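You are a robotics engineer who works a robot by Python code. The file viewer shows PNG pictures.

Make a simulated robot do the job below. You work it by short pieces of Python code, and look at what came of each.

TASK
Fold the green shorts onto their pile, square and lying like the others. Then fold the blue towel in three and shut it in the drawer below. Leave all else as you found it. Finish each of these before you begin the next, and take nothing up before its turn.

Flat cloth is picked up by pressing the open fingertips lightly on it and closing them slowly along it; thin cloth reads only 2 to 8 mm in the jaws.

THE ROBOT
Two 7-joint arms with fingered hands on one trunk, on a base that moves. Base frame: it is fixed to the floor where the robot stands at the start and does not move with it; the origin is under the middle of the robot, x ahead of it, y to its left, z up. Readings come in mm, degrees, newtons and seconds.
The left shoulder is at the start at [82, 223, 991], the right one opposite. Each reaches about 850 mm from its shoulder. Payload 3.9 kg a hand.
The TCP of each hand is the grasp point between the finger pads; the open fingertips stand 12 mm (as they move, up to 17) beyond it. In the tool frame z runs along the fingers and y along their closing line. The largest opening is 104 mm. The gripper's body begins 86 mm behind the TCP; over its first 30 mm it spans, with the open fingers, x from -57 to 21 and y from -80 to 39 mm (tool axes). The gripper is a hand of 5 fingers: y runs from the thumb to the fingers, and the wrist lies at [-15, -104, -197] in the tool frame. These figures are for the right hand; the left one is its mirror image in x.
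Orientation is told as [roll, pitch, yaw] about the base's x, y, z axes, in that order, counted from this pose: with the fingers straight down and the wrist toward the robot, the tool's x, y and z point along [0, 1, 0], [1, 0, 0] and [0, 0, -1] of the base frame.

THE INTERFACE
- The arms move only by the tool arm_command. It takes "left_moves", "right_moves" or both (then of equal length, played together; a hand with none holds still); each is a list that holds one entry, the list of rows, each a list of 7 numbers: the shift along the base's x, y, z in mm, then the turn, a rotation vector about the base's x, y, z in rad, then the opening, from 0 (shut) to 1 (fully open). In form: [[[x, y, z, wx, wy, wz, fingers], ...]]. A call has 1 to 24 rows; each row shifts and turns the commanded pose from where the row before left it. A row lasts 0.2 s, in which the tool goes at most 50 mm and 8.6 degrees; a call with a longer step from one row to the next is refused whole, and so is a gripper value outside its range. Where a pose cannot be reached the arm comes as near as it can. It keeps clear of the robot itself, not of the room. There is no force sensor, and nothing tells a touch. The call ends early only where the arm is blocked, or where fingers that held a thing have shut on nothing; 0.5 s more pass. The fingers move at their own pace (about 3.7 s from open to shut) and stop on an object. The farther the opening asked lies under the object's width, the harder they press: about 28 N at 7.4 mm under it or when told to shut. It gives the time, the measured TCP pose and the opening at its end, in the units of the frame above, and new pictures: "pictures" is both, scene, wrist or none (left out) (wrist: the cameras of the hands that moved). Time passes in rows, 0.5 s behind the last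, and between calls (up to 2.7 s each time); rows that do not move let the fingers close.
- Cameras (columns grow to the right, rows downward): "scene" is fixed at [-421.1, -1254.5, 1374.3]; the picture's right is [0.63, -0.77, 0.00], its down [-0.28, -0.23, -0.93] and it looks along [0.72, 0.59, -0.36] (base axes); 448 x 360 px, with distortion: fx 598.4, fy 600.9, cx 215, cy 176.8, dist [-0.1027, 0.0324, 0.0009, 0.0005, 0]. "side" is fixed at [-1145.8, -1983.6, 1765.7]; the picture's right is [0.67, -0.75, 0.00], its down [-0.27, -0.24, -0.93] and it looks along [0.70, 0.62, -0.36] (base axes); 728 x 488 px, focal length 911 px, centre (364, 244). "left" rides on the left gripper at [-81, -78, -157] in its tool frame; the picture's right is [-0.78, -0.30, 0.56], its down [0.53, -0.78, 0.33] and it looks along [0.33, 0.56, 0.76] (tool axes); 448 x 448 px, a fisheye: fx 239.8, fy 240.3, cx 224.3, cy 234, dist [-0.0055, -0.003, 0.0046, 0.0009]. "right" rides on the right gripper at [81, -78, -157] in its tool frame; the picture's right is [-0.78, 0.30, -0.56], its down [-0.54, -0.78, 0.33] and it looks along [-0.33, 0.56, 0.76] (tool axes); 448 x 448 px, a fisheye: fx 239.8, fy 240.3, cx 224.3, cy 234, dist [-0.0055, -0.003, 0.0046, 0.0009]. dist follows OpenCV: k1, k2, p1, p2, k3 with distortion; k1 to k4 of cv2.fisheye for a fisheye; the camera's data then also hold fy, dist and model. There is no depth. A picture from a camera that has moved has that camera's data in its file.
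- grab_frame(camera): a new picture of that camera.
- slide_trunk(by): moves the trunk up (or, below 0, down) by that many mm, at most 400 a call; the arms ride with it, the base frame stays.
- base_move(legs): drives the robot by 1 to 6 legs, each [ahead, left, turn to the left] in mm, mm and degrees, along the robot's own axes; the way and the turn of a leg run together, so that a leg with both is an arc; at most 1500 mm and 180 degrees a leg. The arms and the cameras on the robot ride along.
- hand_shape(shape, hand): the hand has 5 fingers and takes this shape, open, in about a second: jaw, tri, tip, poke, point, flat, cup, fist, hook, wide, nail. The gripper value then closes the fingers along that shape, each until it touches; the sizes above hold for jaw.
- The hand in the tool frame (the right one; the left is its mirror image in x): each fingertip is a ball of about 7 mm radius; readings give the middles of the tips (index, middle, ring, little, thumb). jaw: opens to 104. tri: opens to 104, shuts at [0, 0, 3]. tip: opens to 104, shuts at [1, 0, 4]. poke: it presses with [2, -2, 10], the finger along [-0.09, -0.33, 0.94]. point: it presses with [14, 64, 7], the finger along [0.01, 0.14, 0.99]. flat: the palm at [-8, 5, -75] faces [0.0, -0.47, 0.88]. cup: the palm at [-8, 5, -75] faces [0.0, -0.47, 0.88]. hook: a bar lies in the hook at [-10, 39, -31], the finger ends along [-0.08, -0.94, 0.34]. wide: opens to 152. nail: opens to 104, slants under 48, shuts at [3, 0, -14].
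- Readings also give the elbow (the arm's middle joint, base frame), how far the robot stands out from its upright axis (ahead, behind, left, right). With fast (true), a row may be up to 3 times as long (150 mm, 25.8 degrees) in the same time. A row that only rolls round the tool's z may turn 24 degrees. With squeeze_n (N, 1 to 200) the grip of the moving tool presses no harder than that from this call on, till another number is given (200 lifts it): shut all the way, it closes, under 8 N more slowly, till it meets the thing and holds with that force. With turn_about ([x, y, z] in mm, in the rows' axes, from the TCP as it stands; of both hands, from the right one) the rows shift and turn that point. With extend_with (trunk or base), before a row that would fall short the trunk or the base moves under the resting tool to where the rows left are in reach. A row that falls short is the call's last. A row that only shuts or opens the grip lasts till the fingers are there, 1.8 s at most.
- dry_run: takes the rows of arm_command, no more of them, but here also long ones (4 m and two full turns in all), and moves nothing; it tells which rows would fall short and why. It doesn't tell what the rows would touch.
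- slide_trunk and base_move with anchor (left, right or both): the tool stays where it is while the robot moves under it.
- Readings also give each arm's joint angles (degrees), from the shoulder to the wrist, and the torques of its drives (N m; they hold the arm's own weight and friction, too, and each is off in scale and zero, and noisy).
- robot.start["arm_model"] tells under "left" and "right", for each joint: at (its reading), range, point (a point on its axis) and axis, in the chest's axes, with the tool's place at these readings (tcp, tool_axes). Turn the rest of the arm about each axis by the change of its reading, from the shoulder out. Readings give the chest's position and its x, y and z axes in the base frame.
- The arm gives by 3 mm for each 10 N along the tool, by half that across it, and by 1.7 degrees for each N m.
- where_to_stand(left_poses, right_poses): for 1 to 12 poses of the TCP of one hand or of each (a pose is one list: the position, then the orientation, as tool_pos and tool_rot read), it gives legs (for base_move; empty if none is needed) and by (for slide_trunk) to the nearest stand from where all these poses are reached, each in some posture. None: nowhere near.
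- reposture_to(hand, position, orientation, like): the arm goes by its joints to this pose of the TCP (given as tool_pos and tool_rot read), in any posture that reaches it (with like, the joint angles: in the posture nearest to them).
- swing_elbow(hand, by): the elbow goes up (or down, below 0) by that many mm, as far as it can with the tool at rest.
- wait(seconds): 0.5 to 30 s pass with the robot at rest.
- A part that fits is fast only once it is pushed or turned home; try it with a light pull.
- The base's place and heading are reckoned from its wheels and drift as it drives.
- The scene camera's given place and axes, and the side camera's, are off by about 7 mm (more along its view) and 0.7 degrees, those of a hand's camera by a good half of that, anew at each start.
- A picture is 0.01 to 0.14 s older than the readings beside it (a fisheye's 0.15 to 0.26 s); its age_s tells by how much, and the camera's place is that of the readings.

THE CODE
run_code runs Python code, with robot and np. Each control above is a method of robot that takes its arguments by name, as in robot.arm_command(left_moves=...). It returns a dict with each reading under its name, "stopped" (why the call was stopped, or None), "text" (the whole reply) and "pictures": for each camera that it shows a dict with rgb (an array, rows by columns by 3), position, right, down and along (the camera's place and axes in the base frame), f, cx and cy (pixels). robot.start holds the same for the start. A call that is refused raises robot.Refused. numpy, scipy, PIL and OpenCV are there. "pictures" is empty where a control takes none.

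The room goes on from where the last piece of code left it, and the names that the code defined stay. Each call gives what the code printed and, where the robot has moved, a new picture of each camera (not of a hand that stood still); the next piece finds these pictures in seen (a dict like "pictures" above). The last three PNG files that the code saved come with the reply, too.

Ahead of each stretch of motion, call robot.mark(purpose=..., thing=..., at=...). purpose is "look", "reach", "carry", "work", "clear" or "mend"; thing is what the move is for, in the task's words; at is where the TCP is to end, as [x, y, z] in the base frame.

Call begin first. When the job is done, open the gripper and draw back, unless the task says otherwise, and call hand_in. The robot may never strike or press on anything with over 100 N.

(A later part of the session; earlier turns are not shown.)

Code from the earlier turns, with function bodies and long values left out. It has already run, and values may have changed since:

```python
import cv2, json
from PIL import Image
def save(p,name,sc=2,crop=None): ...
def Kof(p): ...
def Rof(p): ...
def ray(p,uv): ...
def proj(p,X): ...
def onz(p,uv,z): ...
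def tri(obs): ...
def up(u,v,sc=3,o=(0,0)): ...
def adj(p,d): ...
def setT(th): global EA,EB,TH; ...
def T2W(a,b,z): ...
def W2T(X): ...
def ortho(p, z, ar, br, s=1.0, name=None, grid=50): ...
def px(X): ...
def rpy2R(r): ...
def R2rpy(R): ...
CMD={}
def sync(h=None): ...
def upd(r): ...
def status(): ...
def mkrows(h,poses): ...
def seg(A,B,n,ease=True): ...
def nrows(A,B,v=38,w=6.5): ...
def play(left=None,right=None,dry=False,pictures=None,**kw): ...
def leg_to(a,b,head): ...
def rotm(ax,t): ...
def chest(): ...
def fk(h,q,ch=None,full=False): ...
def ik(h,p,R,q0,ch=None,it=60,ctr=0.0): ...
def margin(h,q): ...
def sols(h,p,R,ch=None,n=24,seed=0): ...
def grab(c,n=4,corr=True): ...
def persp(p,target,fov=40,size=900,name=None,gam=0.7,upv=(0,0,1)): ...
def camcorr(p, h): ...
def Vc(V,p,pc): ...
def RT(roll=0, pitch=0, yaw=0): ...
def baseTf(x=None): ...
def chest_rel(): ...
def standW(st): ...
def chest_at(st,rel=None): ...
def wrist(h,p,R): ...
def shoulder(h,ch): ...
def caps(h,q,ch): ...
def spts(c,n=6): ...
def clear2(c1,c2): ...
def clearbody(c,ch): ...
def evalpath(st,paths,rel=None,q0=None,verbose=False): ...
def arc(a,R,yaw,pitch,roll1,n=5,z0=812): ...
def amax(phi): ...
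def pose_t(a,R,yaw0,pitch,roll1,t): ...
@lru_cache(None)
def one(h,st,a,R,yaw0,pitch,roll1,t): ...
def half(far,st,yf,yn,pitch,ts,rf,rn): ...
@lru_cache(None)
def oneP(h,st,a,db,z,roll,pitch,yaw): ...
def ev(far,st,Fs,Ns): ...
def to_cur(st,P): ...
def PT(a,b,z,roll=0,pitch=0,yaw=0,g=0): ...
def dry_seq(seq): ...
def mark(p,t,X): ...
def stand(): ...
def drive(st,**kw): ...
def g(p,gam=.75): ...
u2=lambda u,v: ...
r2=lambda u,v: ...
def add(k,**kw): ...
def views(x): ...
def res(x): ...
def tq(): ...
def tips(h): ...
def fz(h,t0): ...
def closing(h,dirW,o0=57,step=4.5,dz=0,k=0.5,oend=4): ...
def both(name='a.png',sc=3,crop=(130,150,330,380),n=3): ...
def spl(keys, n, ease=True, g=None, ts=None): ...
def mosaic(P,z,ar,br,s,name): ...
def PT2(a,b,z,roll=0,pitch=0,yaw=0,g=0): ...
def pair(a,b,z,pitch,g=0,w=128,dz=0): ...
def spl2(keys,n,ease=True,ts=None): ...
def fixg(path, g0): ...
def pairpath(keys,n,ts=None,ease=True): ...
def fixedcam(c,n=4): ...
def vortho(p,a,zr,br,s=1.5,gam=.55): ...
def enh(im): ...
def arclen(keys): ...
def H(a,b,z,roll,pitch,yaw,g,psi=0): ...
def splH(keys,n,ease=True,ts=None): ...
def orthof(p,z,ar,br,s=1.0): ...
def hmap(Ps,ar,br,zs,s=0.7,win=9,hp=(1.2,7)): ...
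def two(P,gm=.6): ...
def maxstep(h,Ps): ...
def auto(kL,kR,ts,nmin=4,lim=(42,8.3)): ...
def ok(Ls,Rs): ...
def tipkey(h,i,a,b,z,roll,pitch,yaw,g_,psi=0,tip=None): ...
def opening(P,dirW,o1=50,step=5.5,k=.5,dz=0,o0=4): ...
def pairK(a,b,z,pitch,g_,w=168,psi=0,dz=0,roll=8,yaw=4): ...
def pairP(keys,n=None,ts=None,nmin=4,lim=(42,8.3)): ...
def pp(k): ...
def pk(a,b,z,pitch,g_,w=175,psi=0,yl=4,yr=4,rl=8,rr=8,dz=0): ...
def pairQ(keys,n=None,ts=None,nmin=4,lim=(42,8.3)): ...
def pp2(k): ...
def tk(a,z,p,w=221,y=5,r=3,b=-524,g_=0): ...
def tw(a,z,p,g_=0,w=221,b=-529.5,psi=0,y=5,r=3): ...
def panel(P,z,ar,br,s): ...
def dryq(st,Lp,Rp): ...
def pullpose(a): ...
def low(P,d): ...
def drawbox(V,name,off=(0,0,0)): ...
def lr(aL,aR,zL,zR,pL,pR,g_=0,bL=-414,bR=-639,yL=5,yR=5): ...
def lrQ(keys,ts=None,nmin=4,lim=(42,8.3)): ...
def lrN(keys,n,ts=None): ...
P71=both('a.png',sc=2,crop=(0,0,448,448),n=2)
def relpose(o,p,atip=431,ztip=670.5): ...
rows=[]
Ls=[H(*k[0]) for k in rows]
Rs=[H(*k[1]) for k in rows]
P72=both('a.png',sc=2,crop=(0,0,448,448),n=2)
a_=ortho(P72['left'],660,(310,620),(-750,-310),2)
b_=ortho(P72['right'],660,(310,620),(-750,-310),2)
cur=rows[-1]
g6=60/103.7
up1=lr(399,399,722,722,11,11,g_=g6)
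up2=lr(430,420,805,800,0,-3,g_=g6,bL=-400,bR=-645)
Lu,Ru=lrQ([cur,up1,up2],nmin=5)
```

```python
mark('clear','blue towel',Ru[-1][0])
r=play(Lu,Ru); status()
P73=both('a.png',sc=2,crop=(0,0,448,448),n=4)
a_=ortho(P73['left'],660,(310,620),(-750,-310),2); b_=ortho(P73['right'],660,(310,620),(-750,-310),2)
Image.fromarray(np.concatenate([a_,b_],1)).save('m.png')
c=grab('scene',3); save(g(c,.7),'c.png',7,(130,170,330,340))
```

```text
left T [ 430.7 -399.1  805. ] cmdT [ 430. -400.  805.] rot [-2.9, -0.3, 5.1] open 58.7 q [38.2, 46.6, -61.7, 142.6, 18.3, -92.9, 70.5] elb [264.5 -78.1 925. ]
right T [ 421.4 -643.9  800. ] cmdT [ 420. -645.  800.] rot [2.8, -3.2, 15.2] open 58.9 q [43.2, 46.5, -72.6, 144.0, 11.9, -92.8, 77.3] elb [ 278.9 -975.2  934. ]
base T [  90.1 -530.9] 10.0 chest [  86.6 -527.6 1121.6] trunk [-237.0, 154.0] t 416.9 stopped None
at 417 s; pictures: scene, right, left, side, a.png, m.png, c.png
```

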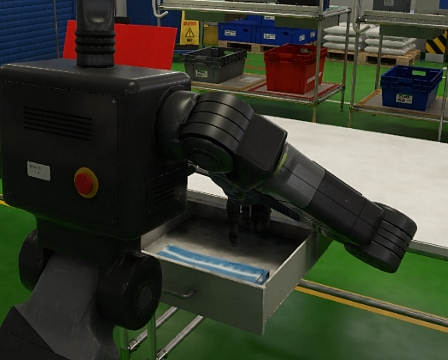

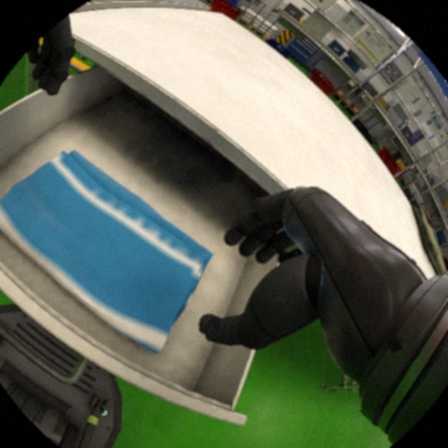

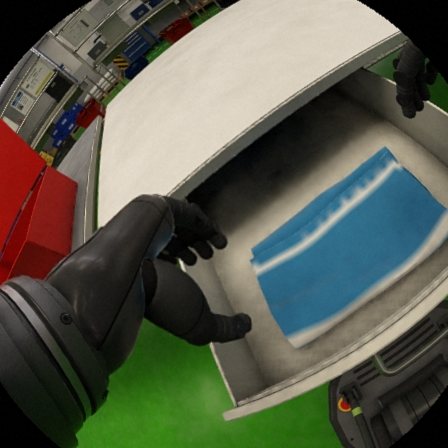

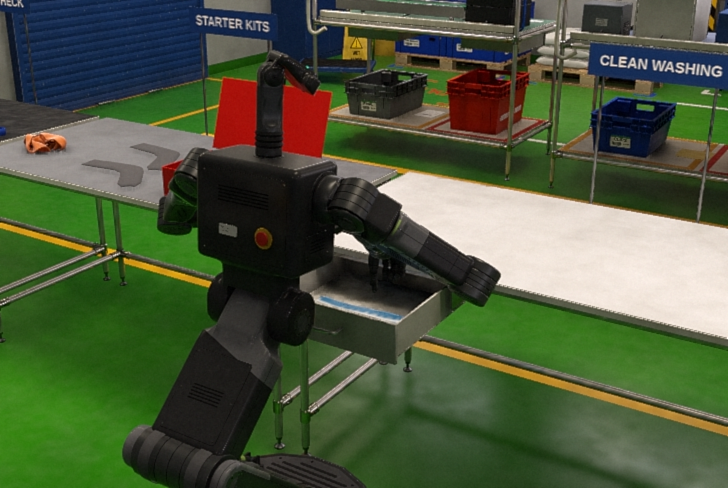

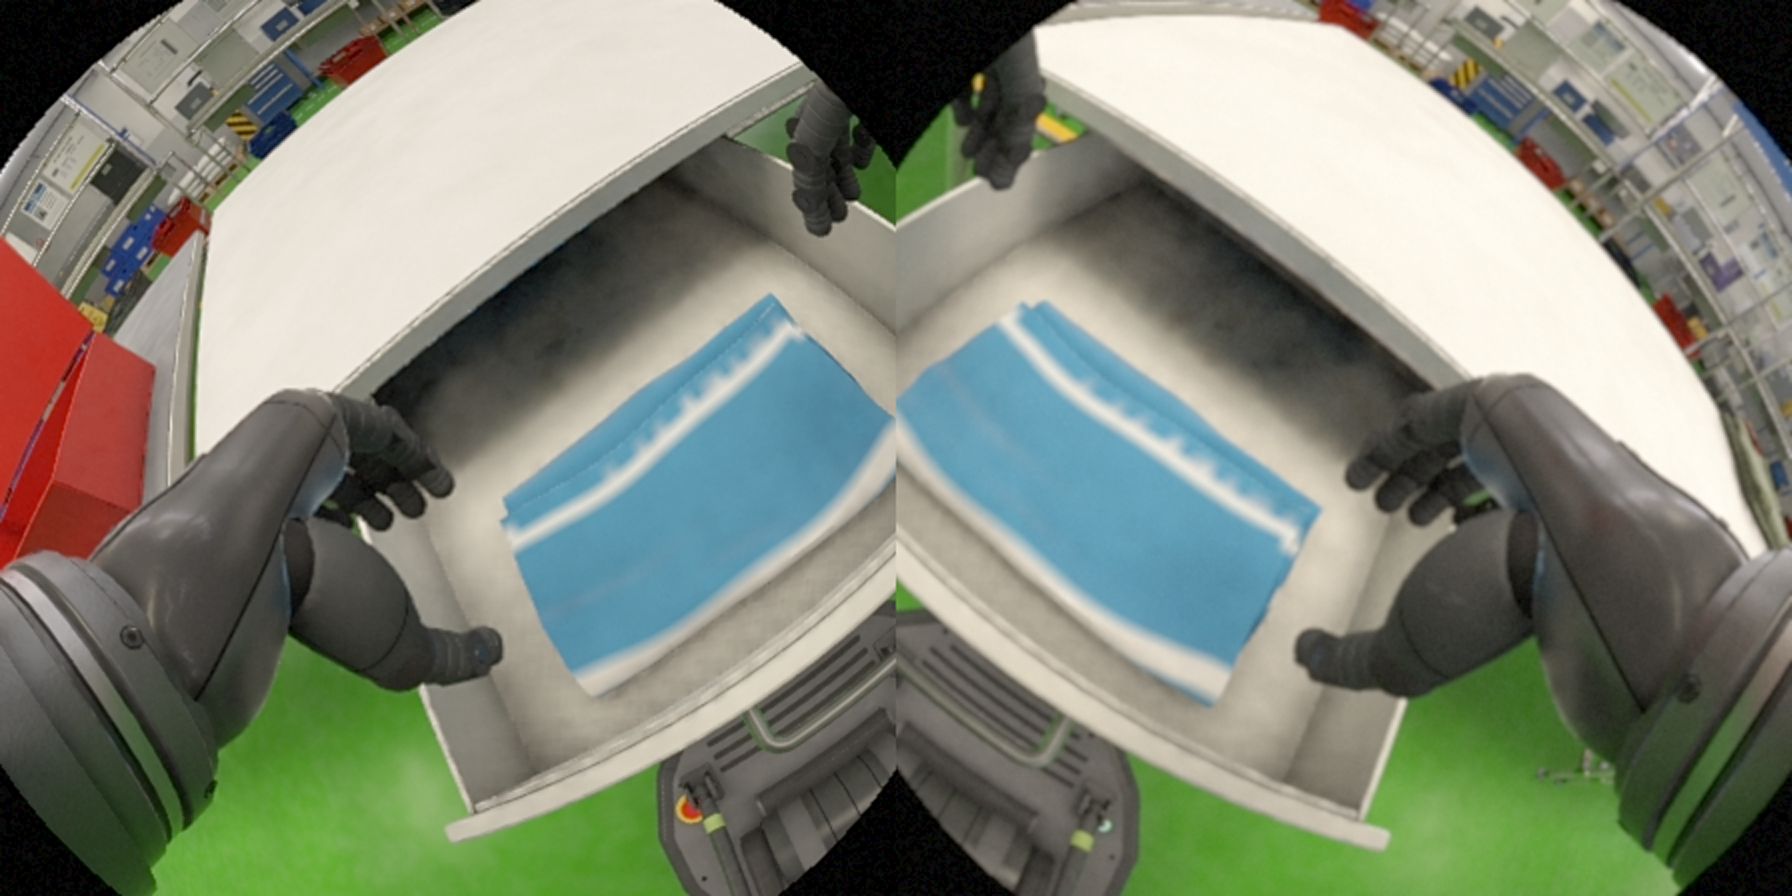

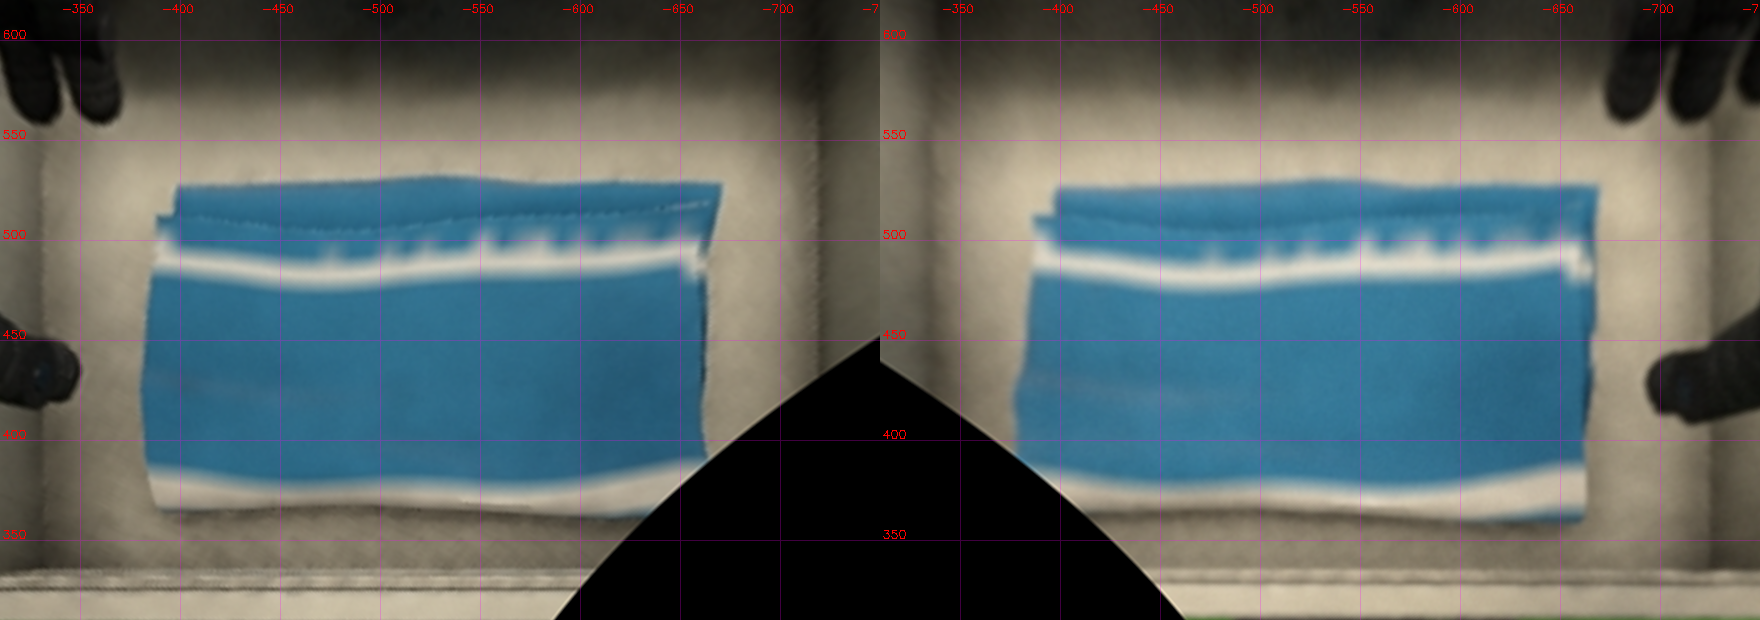

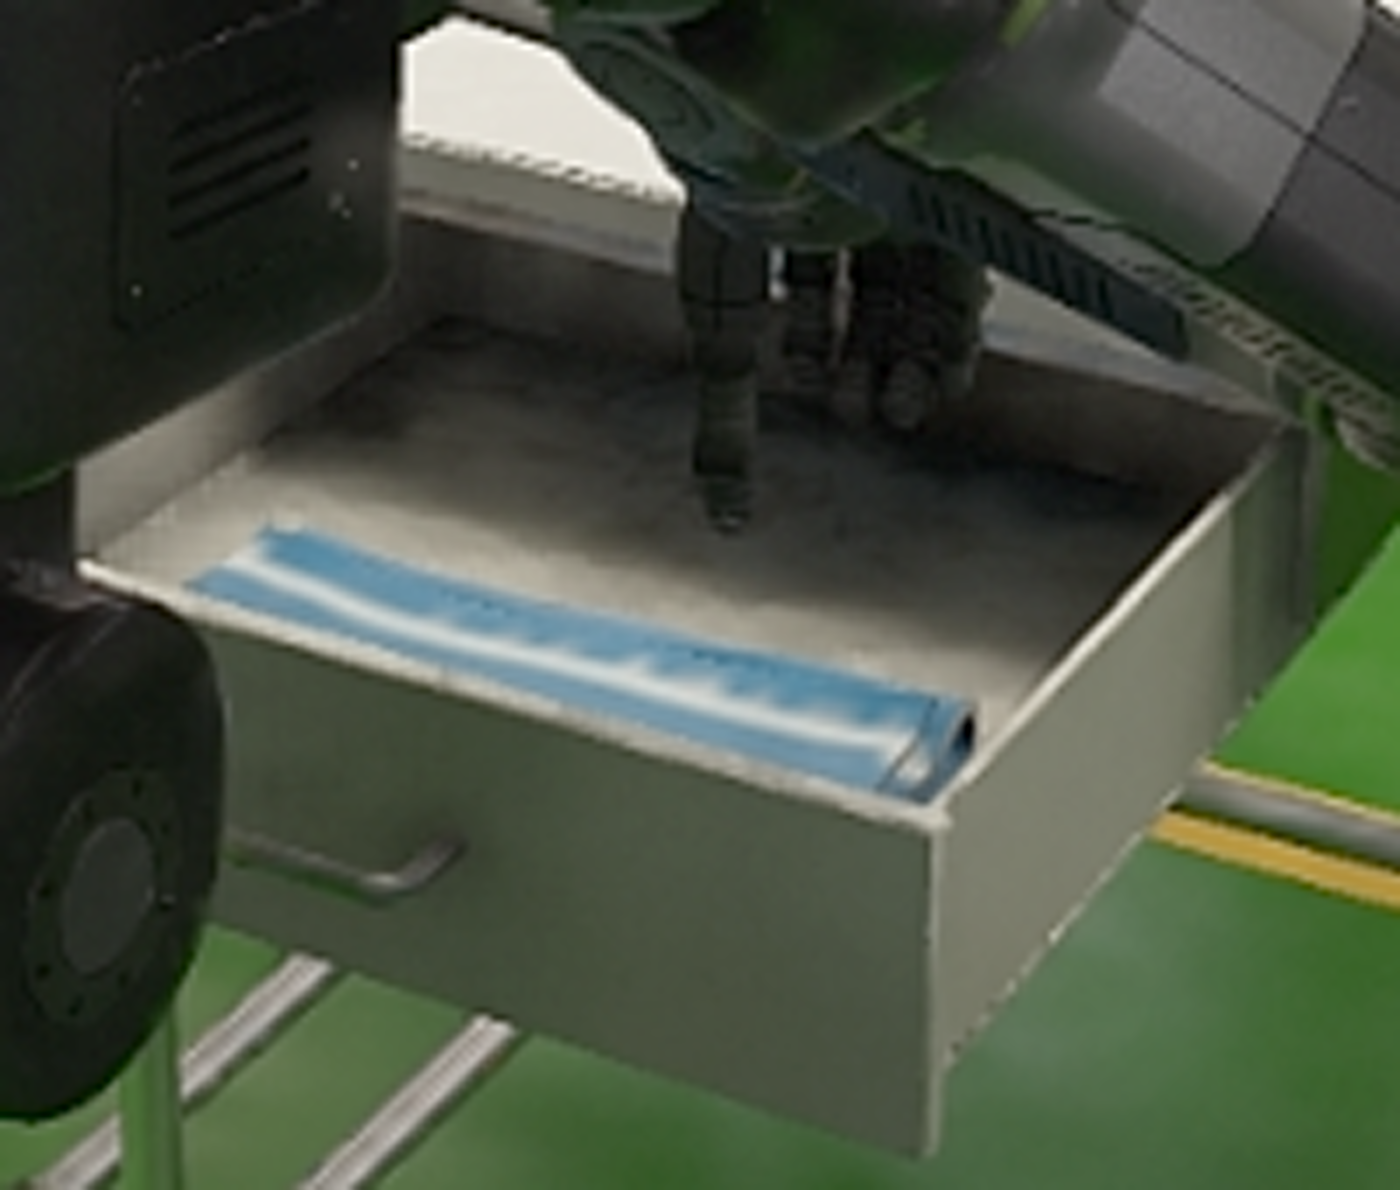

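```python
mark('reach','drawer handle',T2W(255,-519,673))
r=drive((-115,-441,0)); status()
P74=both('a.png',sc=2,crop=(0,0,448,448),n=3)
```

```text
left T [ 227.1 -309.2  804.7] cmdT [ 227.1 -309.2  804.7] rot [-2.9, -0.2, 5.0] open 58.7 q [38.2, 46.6, -61.7, 142.6, 18.3, -92.9, 70.5] elb [ 61.9  11.4 925. ]
right T [ 217.6 -553.8  799.8] cmdT [ 217.6 -553.8  799.8] rot [2.8, -3.2, 15.1] open 58.9 q [43.2, 46.5, -72.7, 143.9, 12.0, -92.8, 77.3] elb [  75.4 -885.5  934. ]
base T [-112.3 -439.2] 9.9 chest [-117.  -437.2 1121.6] trunk [-237.0, 154.0] t 419.0 stopped None
at 419 s; pictures: scene, right, left, side, a.png
```

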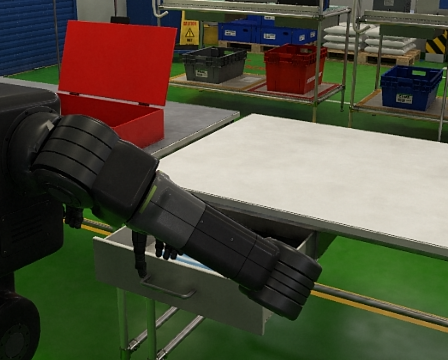

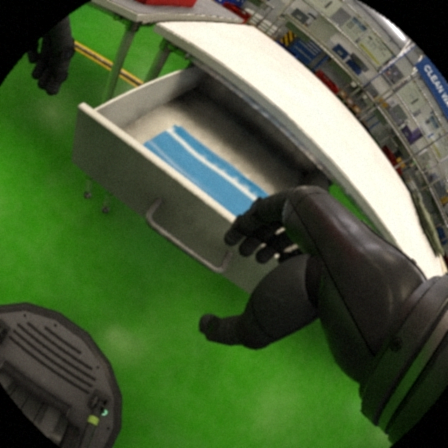

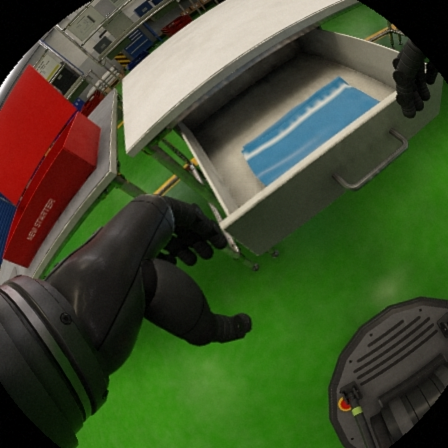

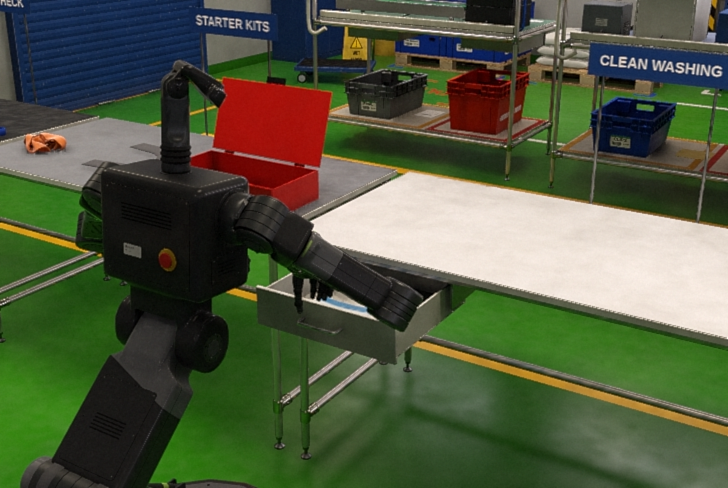

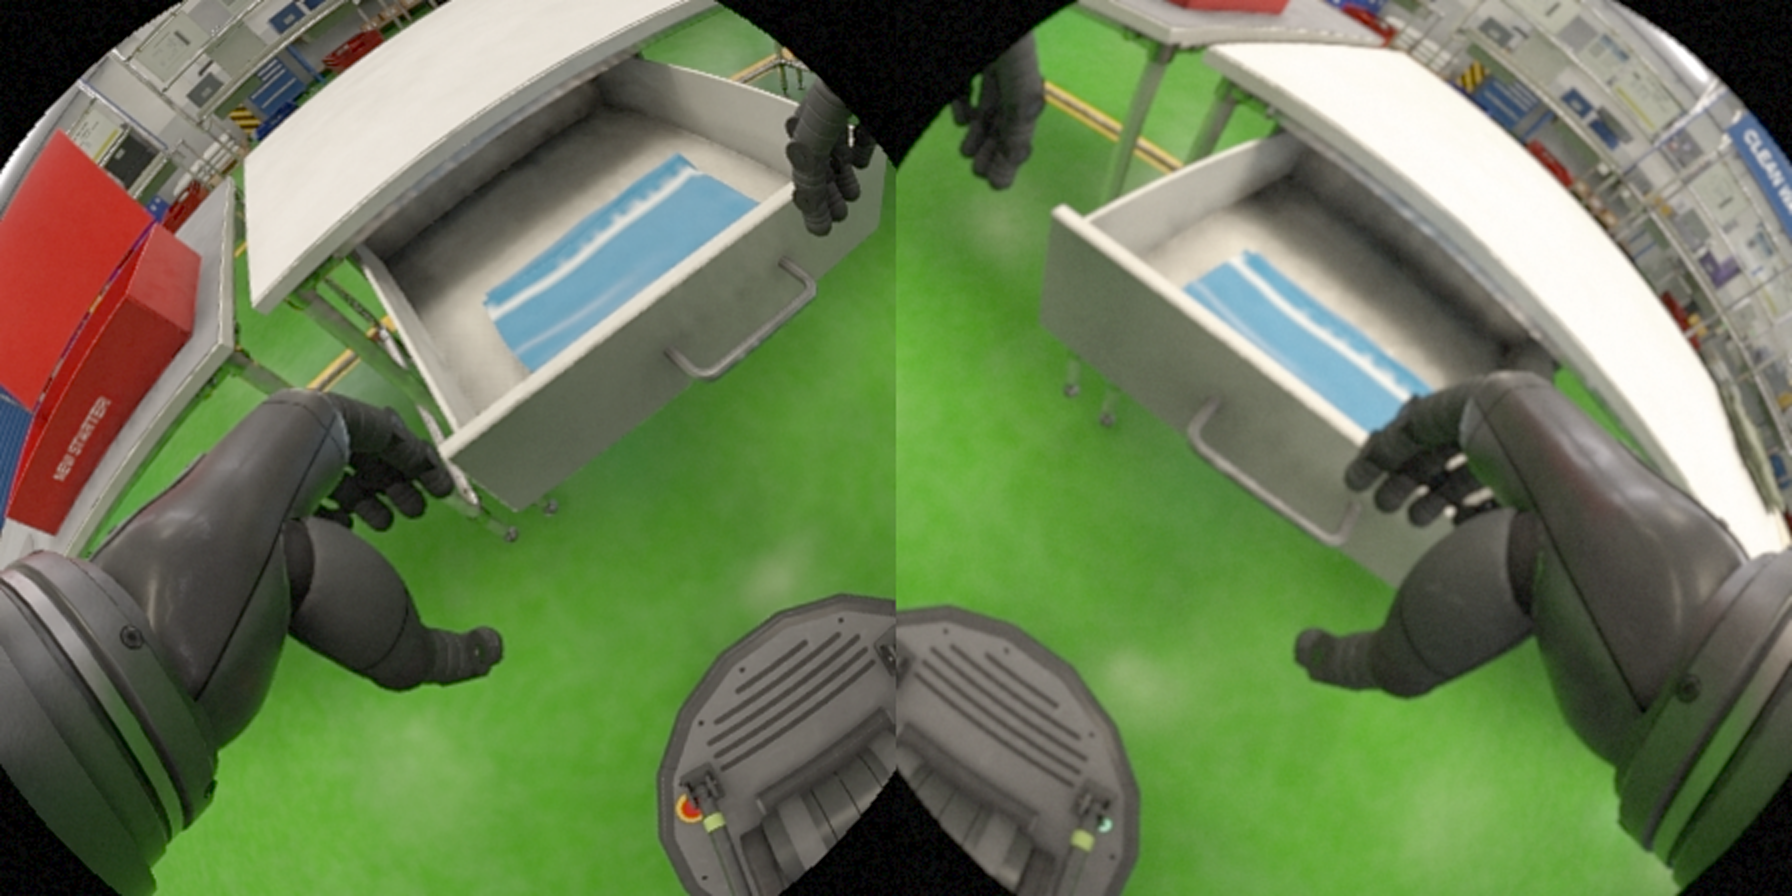

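```python
def tr2(P,l,r):
    X,e=tri([(P['left'],(l[0]/2-.25,l[1]/2-.25)),(P['right'],((r[0]-896)/2-.25,r[1]/2-.25))]); return W2T(X),e
print('elbowL',tr2(P74,(703,376),(1193,437)))
print('elbowR',tr2(P74,(811,291),(1339,540)))
print('footL',tr2(P74,(671,353),(1213,404)))
print('panel TL',tr2(P74,(446,460),(1054,209)))
print('panel BL',tr2(P74,(516,511),(1042,319)))
print('table corner top',tr2(P74,(252,305),(1207,47)))
for uv in [(730,358),(760,335),(790,311)]: print(W2T(onz(P74['left'],np.array(uv)/2-.25,694)[0]))
for uv in [(1225,470),(1265,497),(1305,523)]: print(W2T(onz(P74['right'],(np.array(uv)-[896,0])/2-.25,694)[0]))
```

```text
elbowL (array([ 285.5, -472.4,  694.8]), [array([0. , 0.1]), array([ 0.1, -0.1])])
elbowR (array([ 291.7, -591.9,  683.5]), [array([-0.6, -1.3]), array([-1.1,  1. ])])
footL (array([ 316.4, -469. ,  692.3]), [array([-0.1, -0.2]), array([-0.2,  0.2])])
panel TL (array([ 315.2, -310.3,  751. ]), [array([-0.6, -1.4]), array([-1.1,  0.9])])
panel BL (array([ 319.6, -308.8,  638.4]), [array([-0.2, -0.6]), array([-0.5,  0.4])])
table corner top (array([ 570.8, -221.2,  801.3]), [array([0., 0.]), array([ 0., -0.])])
[ 284.1 -495.9  694. ]
[ 283.3 -524.8  694. ]
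[ 282.8 -556.4  694. ]
[ 280.4 -500.8  694. ]
[ 281.6 -531.3  694. ]
[ 283.1 -562.4  694. ]
at 419 s; pictures: none, as the robot has not moved
```

```python
t0=W2T(CMD['right'][0])
kR=[(t0[0],t0[1],t0[2],3,-3.2,5,0,0),(224,-536,738,2,-24,3,0,0),(236,-523,686,0,-41,1,0,0),(251,-521,672,0,-45,0,0,0)]
_,Ra=auto(None,kR,arclen([k[:3] for k in kR]),nmin=10); print(len(Ra))
Rp=[H(a,-521,672,0,-45,0,0) for a in (280,330,380,430,480,535)]
assert ok(None,Ra+Rp)
mark('reach','drawer handle',Ra[-1][0])
r=play(None,Ra); status()
P75=both('a.png',sc=2,crop=(0,0,448,448),n=3)
persp(P75['left'],T2W(270,-525,700),fov=32,size=900,name='b.png',gam=.6)
s=grab('side',3); save(g(s,.6),'c.png',8,(240,270,400,390))
```

```text
10
left T [ 227.3 -309.3  804.7] cmdT [ 227.1 -309.2  804.7] rot [-2.9, -0.2, 5.0] open 58.7 q [38.2, 46.6, -61.7, 142.6, 18.4, -92.9, 70.5] elb [ 61.9  11.4 925. ]
right T [ 250.7 -521.2  671.8] cmdT [ 251. -521.  672.] rot [0.2, -44.9, 10.1] open 0.0 q [24.4, 32.4, -93.3, 105.0, -64.7, -84.6, 107.1] elb [  17.  -819.4  847. ]
base T [-112.4 -439.2] 9.9 chest [-116.8 -437.2 1121.5] trunk [-237.0, 154.0] t 421.5 stopped None
at 422 s; pictures: scene, right, side, a.png, b.png, c.png
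```

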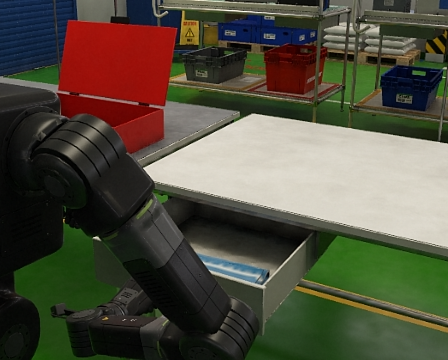

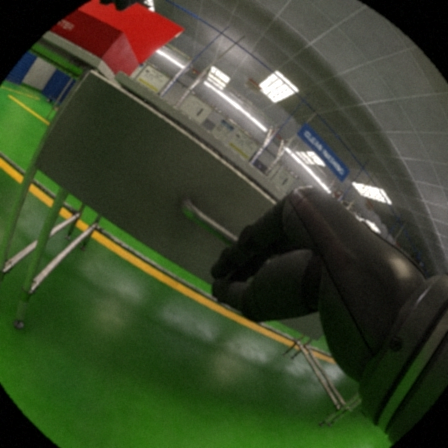

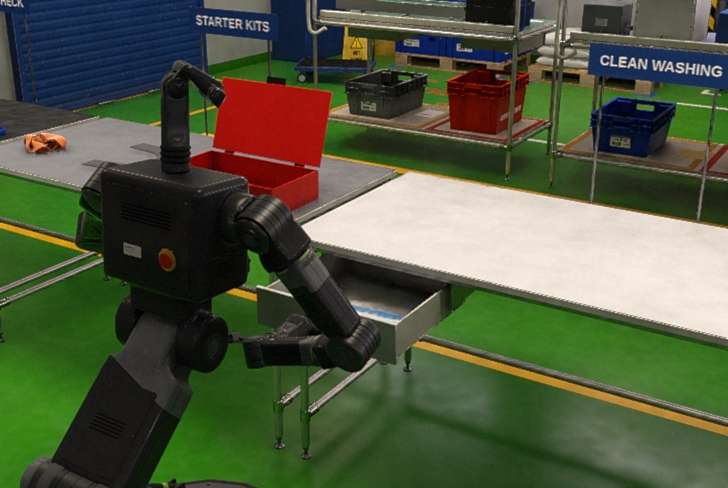

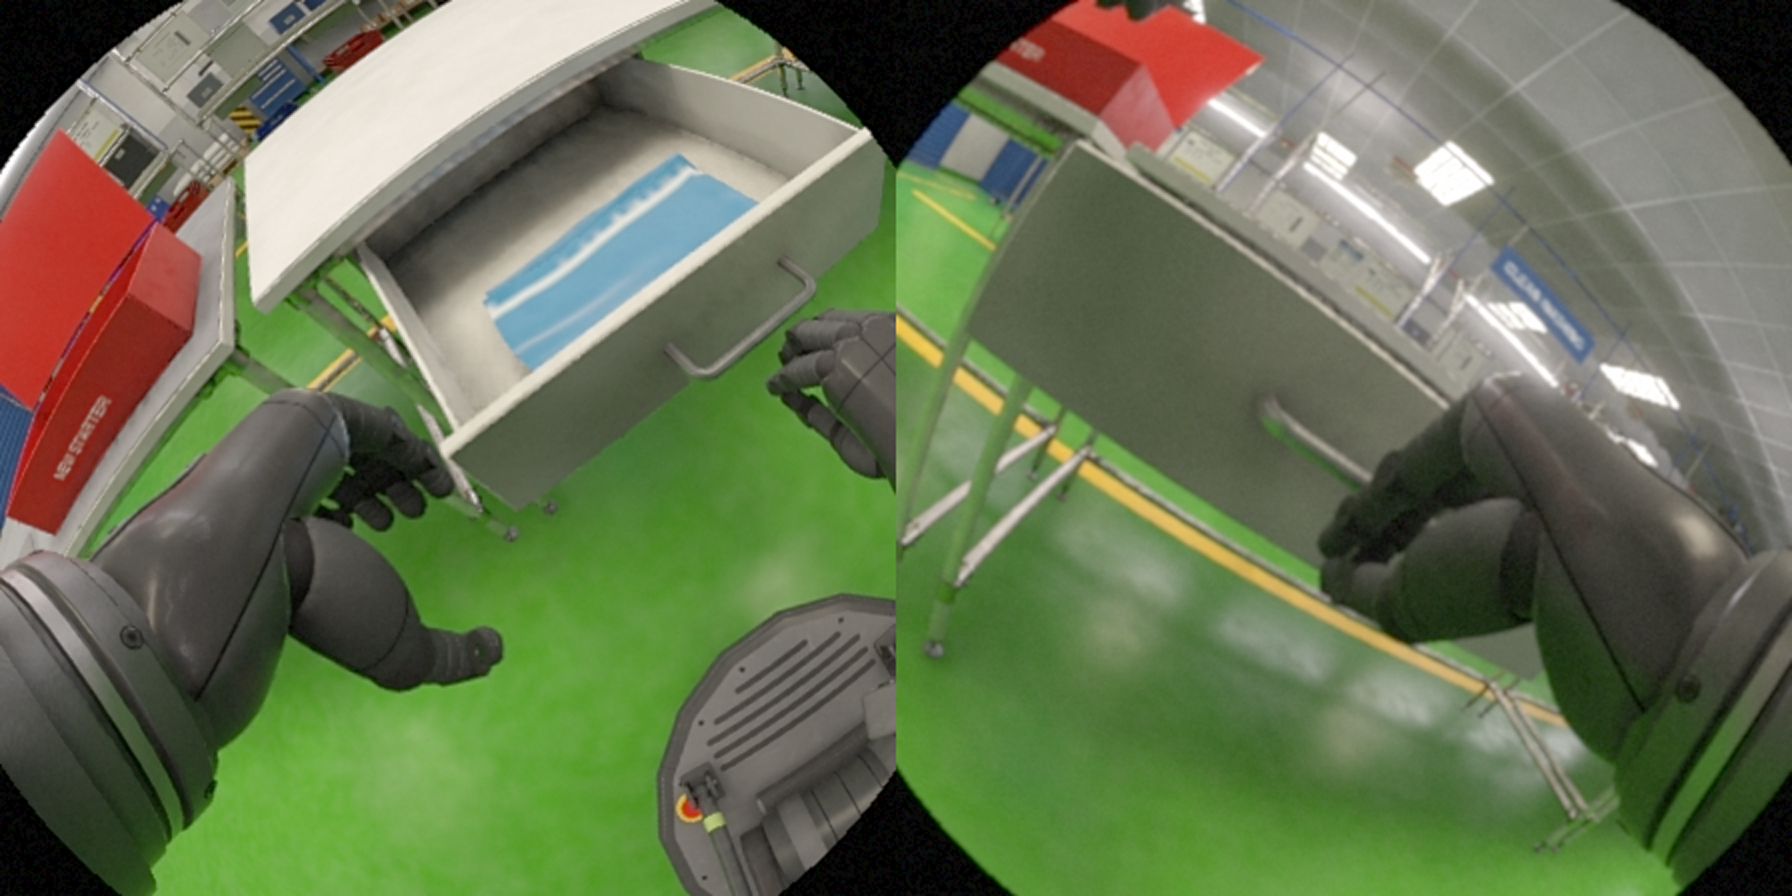

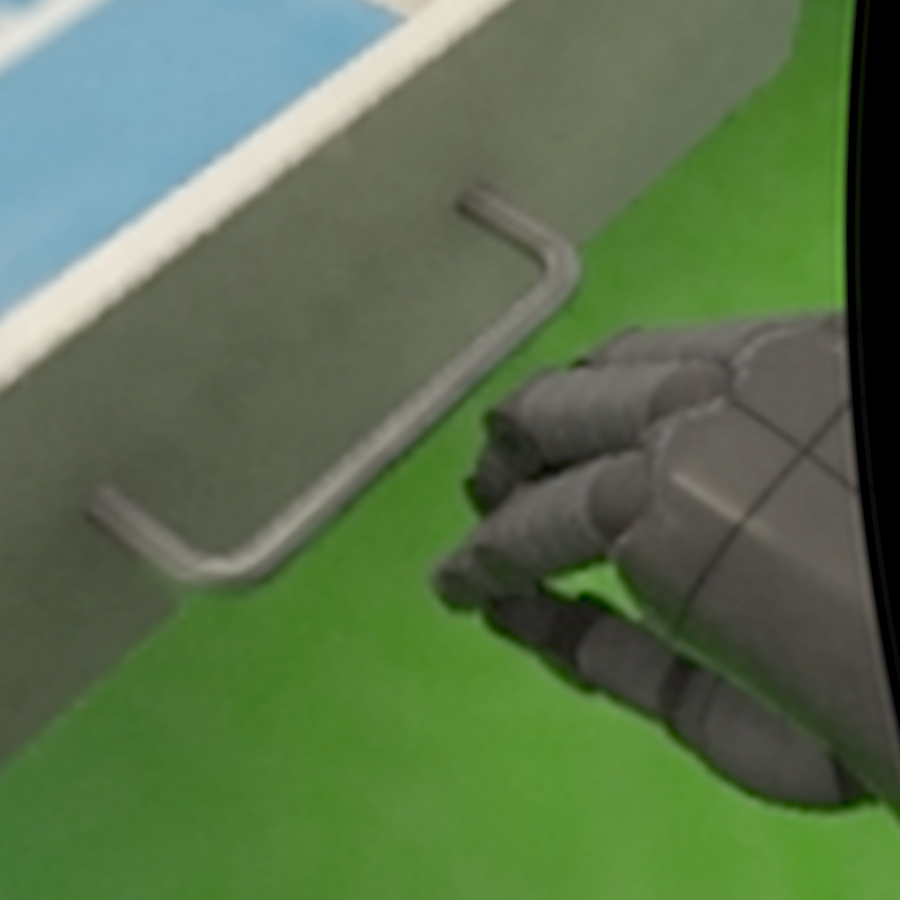

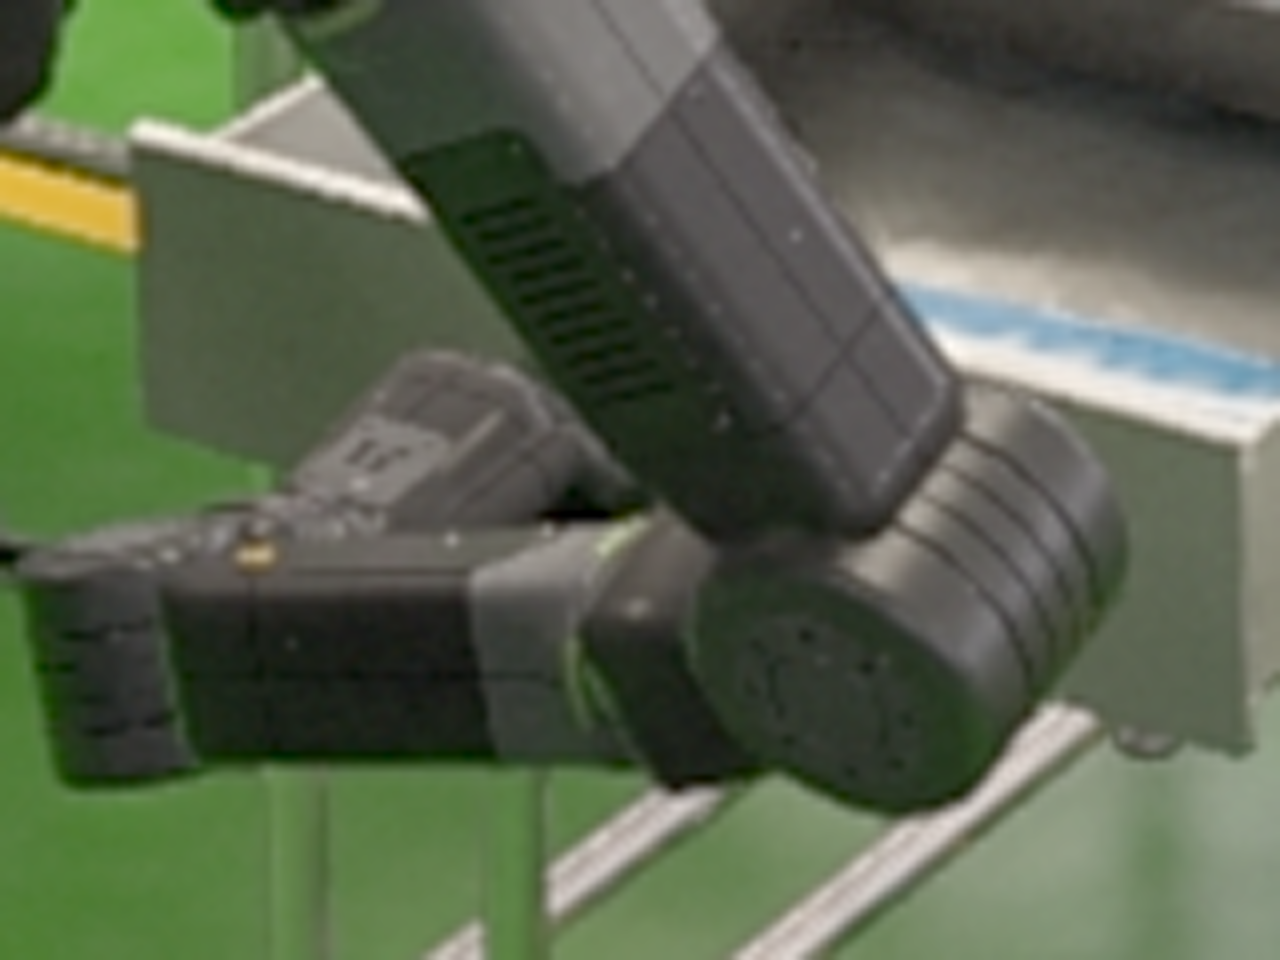

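```python
As=[258,266,276,290,308,330,354,378,402,426,449,470,488,502,511,515]
Rp=[H(a,-521,672,0,-45,0,0) for a in As]
assert ok(None,Rp)
mark('work','drawer',T2W(535,-521,672))
r=play(None,Rp); status()
P76=both('a.png',sc=2,crop=(0,0,448,448),n=3)
persp(P76['left'],T2W(540,-450,720),fov=50,size=1000,name='b.png',gam=.6)
s=grab('scene',3); save(g(s,.6),'c.png',5,(120,160,380,330))
```

```text
left T [ 226.2 -309.   805. ] cmdT [ 227.1 -309.2  804.7] rot [-2.9, -0.3, 5.0] open 58.7 q [38.2, 46.6, -61.7, 142.6, 18.4, -92.9, 70.5] elb [ 61.9  11.4 925. ]
right T [ 508.1 -518.3  673. ] cmdT [ 515. -521.  672.] rot [0.2, -45.2, 9.9] open 0.0 q [45.2, 18.3, -82.4, 66.9, -50.3, -55.1, 115.4] elb [ 129.6 -744.8  878. ]
base T [-112.4 -439.2] 9.9 chest [-118.3 -436.8 1121.5] trunk [-237.0, 154.0] t 425.3 stopped None
at 425 s; pictures: scene, right, side, a.png, b.png, c.png
```

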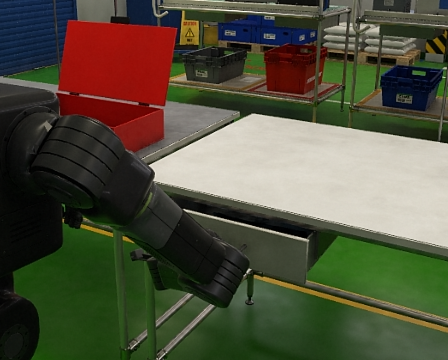

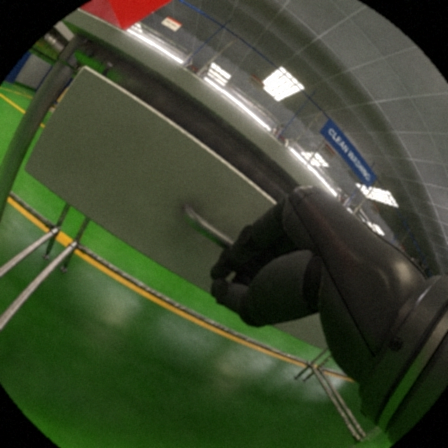

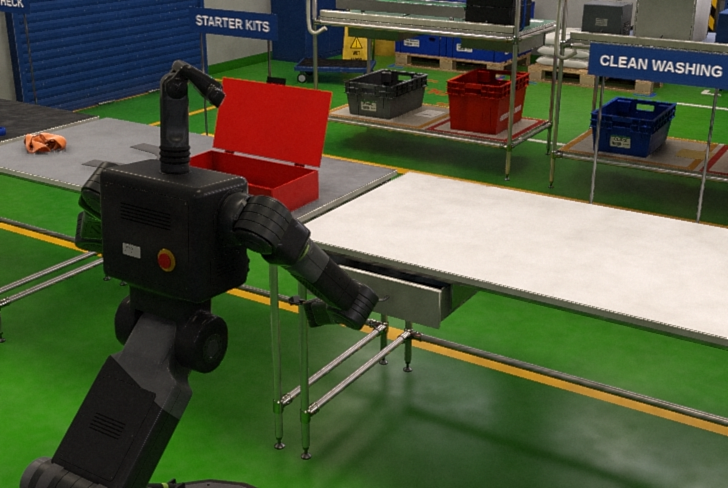

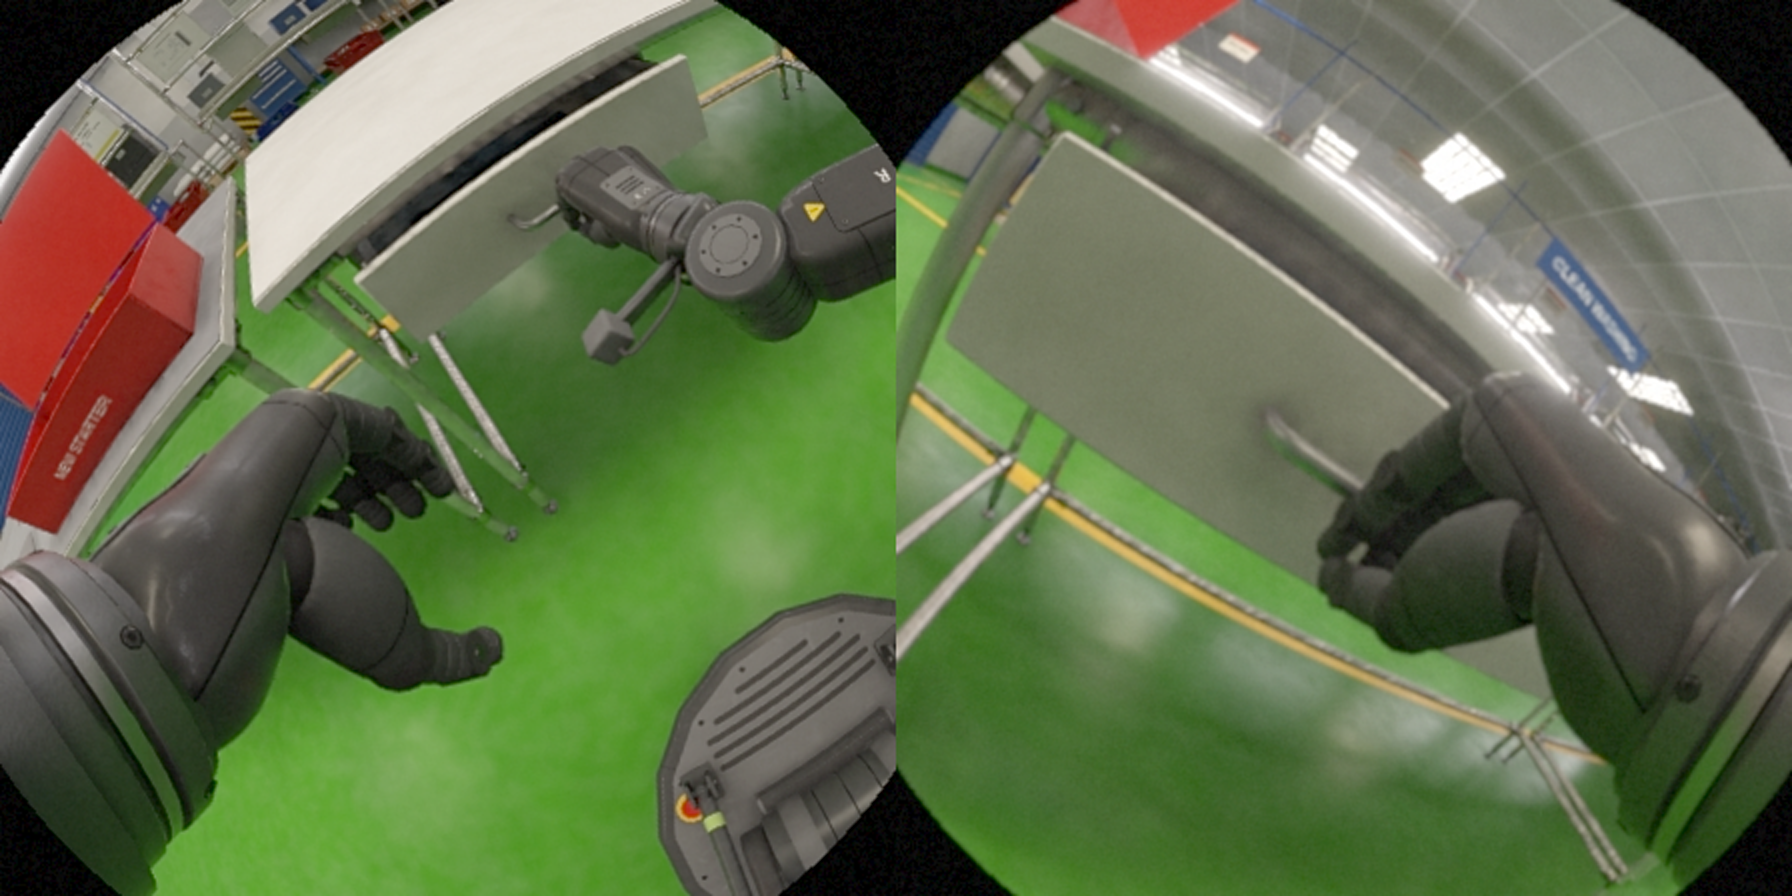

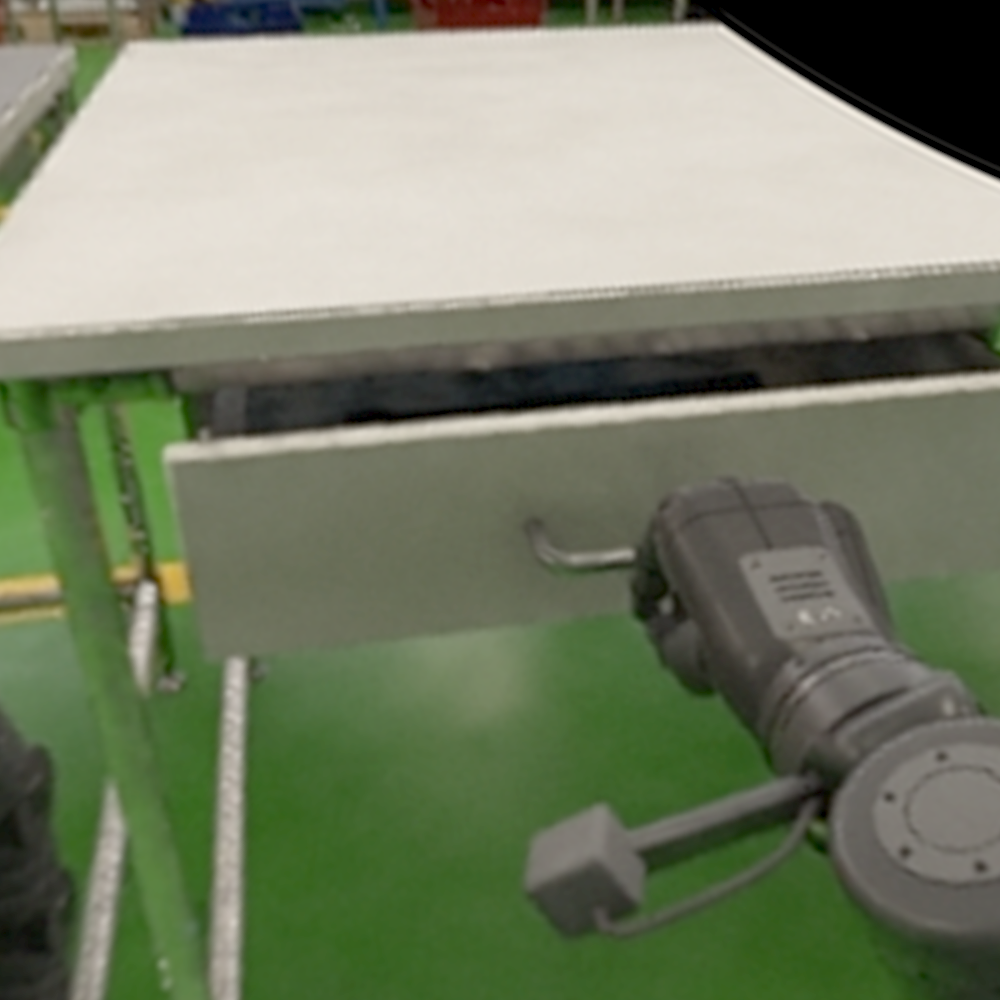

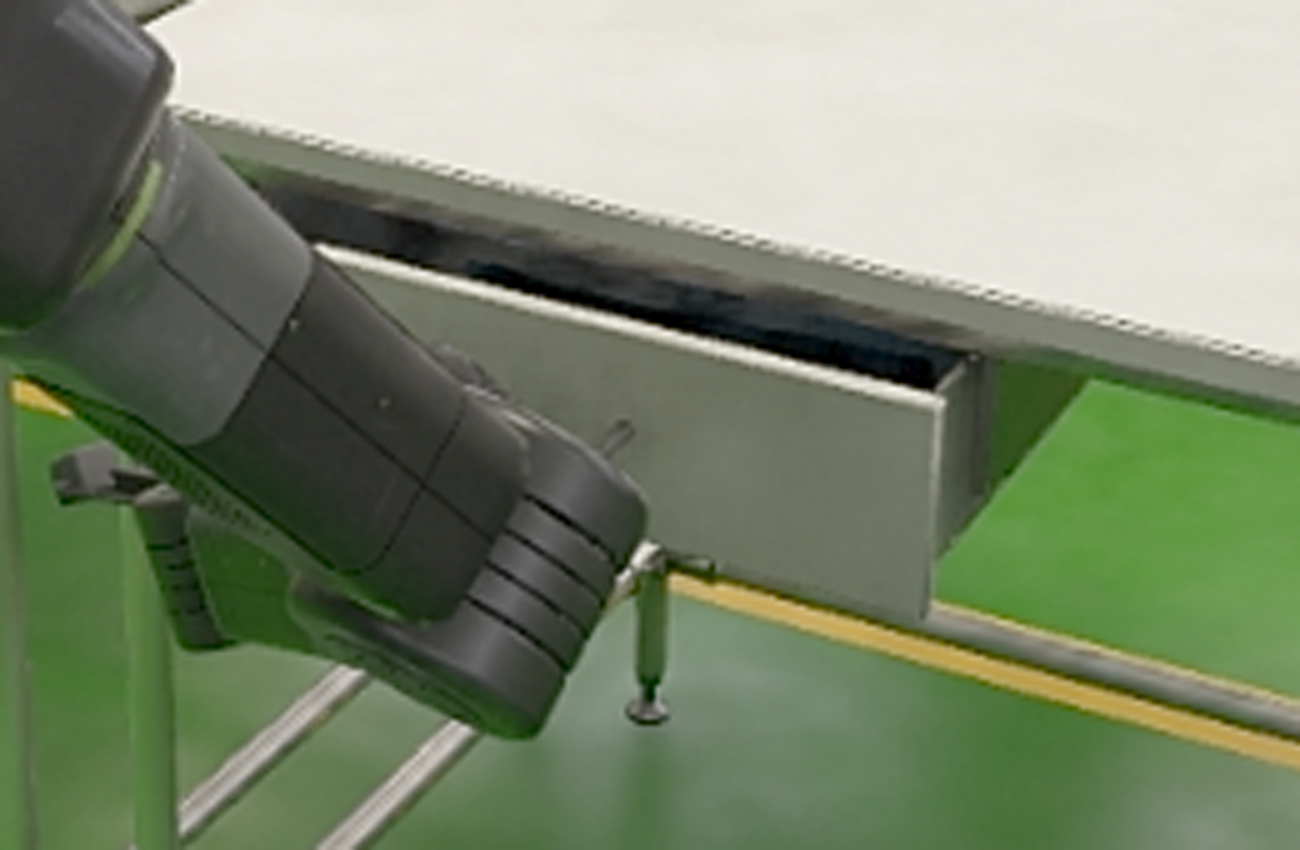

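```python
print('TL',tr2(P76,(357,282),(1061,131)))
print('BL',tr2(P76,(421,341),(946,341)))
print('elbowL',tr2(P76,(522,228),(1270,427)))
S0=robot.start['pictures']; print(S0.keys())
sd=grab('side',3)
cr=(380,265,500,345)
a_=g(S0['scene'],.6)[205:300,240:370]; b_=g(s,.6)[205:300,240:370]
Image.fromarray(cv2.resize(np.concatenate([a_,b_],1),None,fx=7,fy=7,interpolation=cv2.INTER_CUBIC)).save('b.png')
if 'side' in S0:
    a_=g(S0['side'],.6)[265:345,390:500]; b_=g(sd,.6)[265:345,390:500]
    Image.fromarray(cv2.resize(np.concatenate([a_,b_],1),None,fx=8,fy=8,interpolation=cv2.INTER_CUBIC)).save('c.png')
SC=fixedcam('scene')
print(proj(SC,T2W(560,-747,745))[0],proj(SC,T2W(580,-747,745))[0],proj(SC,T2W(560,-747,638))[0],proj(SC,T2W(580,-747,638))[0])
```

```text
TL (array([ 554.9, -308.8,  746.4]), [array([-0.1,  0.6]), array([ 1.2, -0. ])])
BL (array([ 558.9, -310.5,  634. ]), [array([0.1, 0.7]), array([ 1.4, -0.6])])
elbowL (array([ 529.4, -467.3,  693.5]), [array([ 0.1, -0.1]), array([-0.3, -0.2])])
dict_keys(['scene', 'right', 'left', 'side'])
[309.4 240.5] [312.5 237.1] [306.5 280.7] [309.5 276.9]
at 425 s; pictures: b.png, c.png
```

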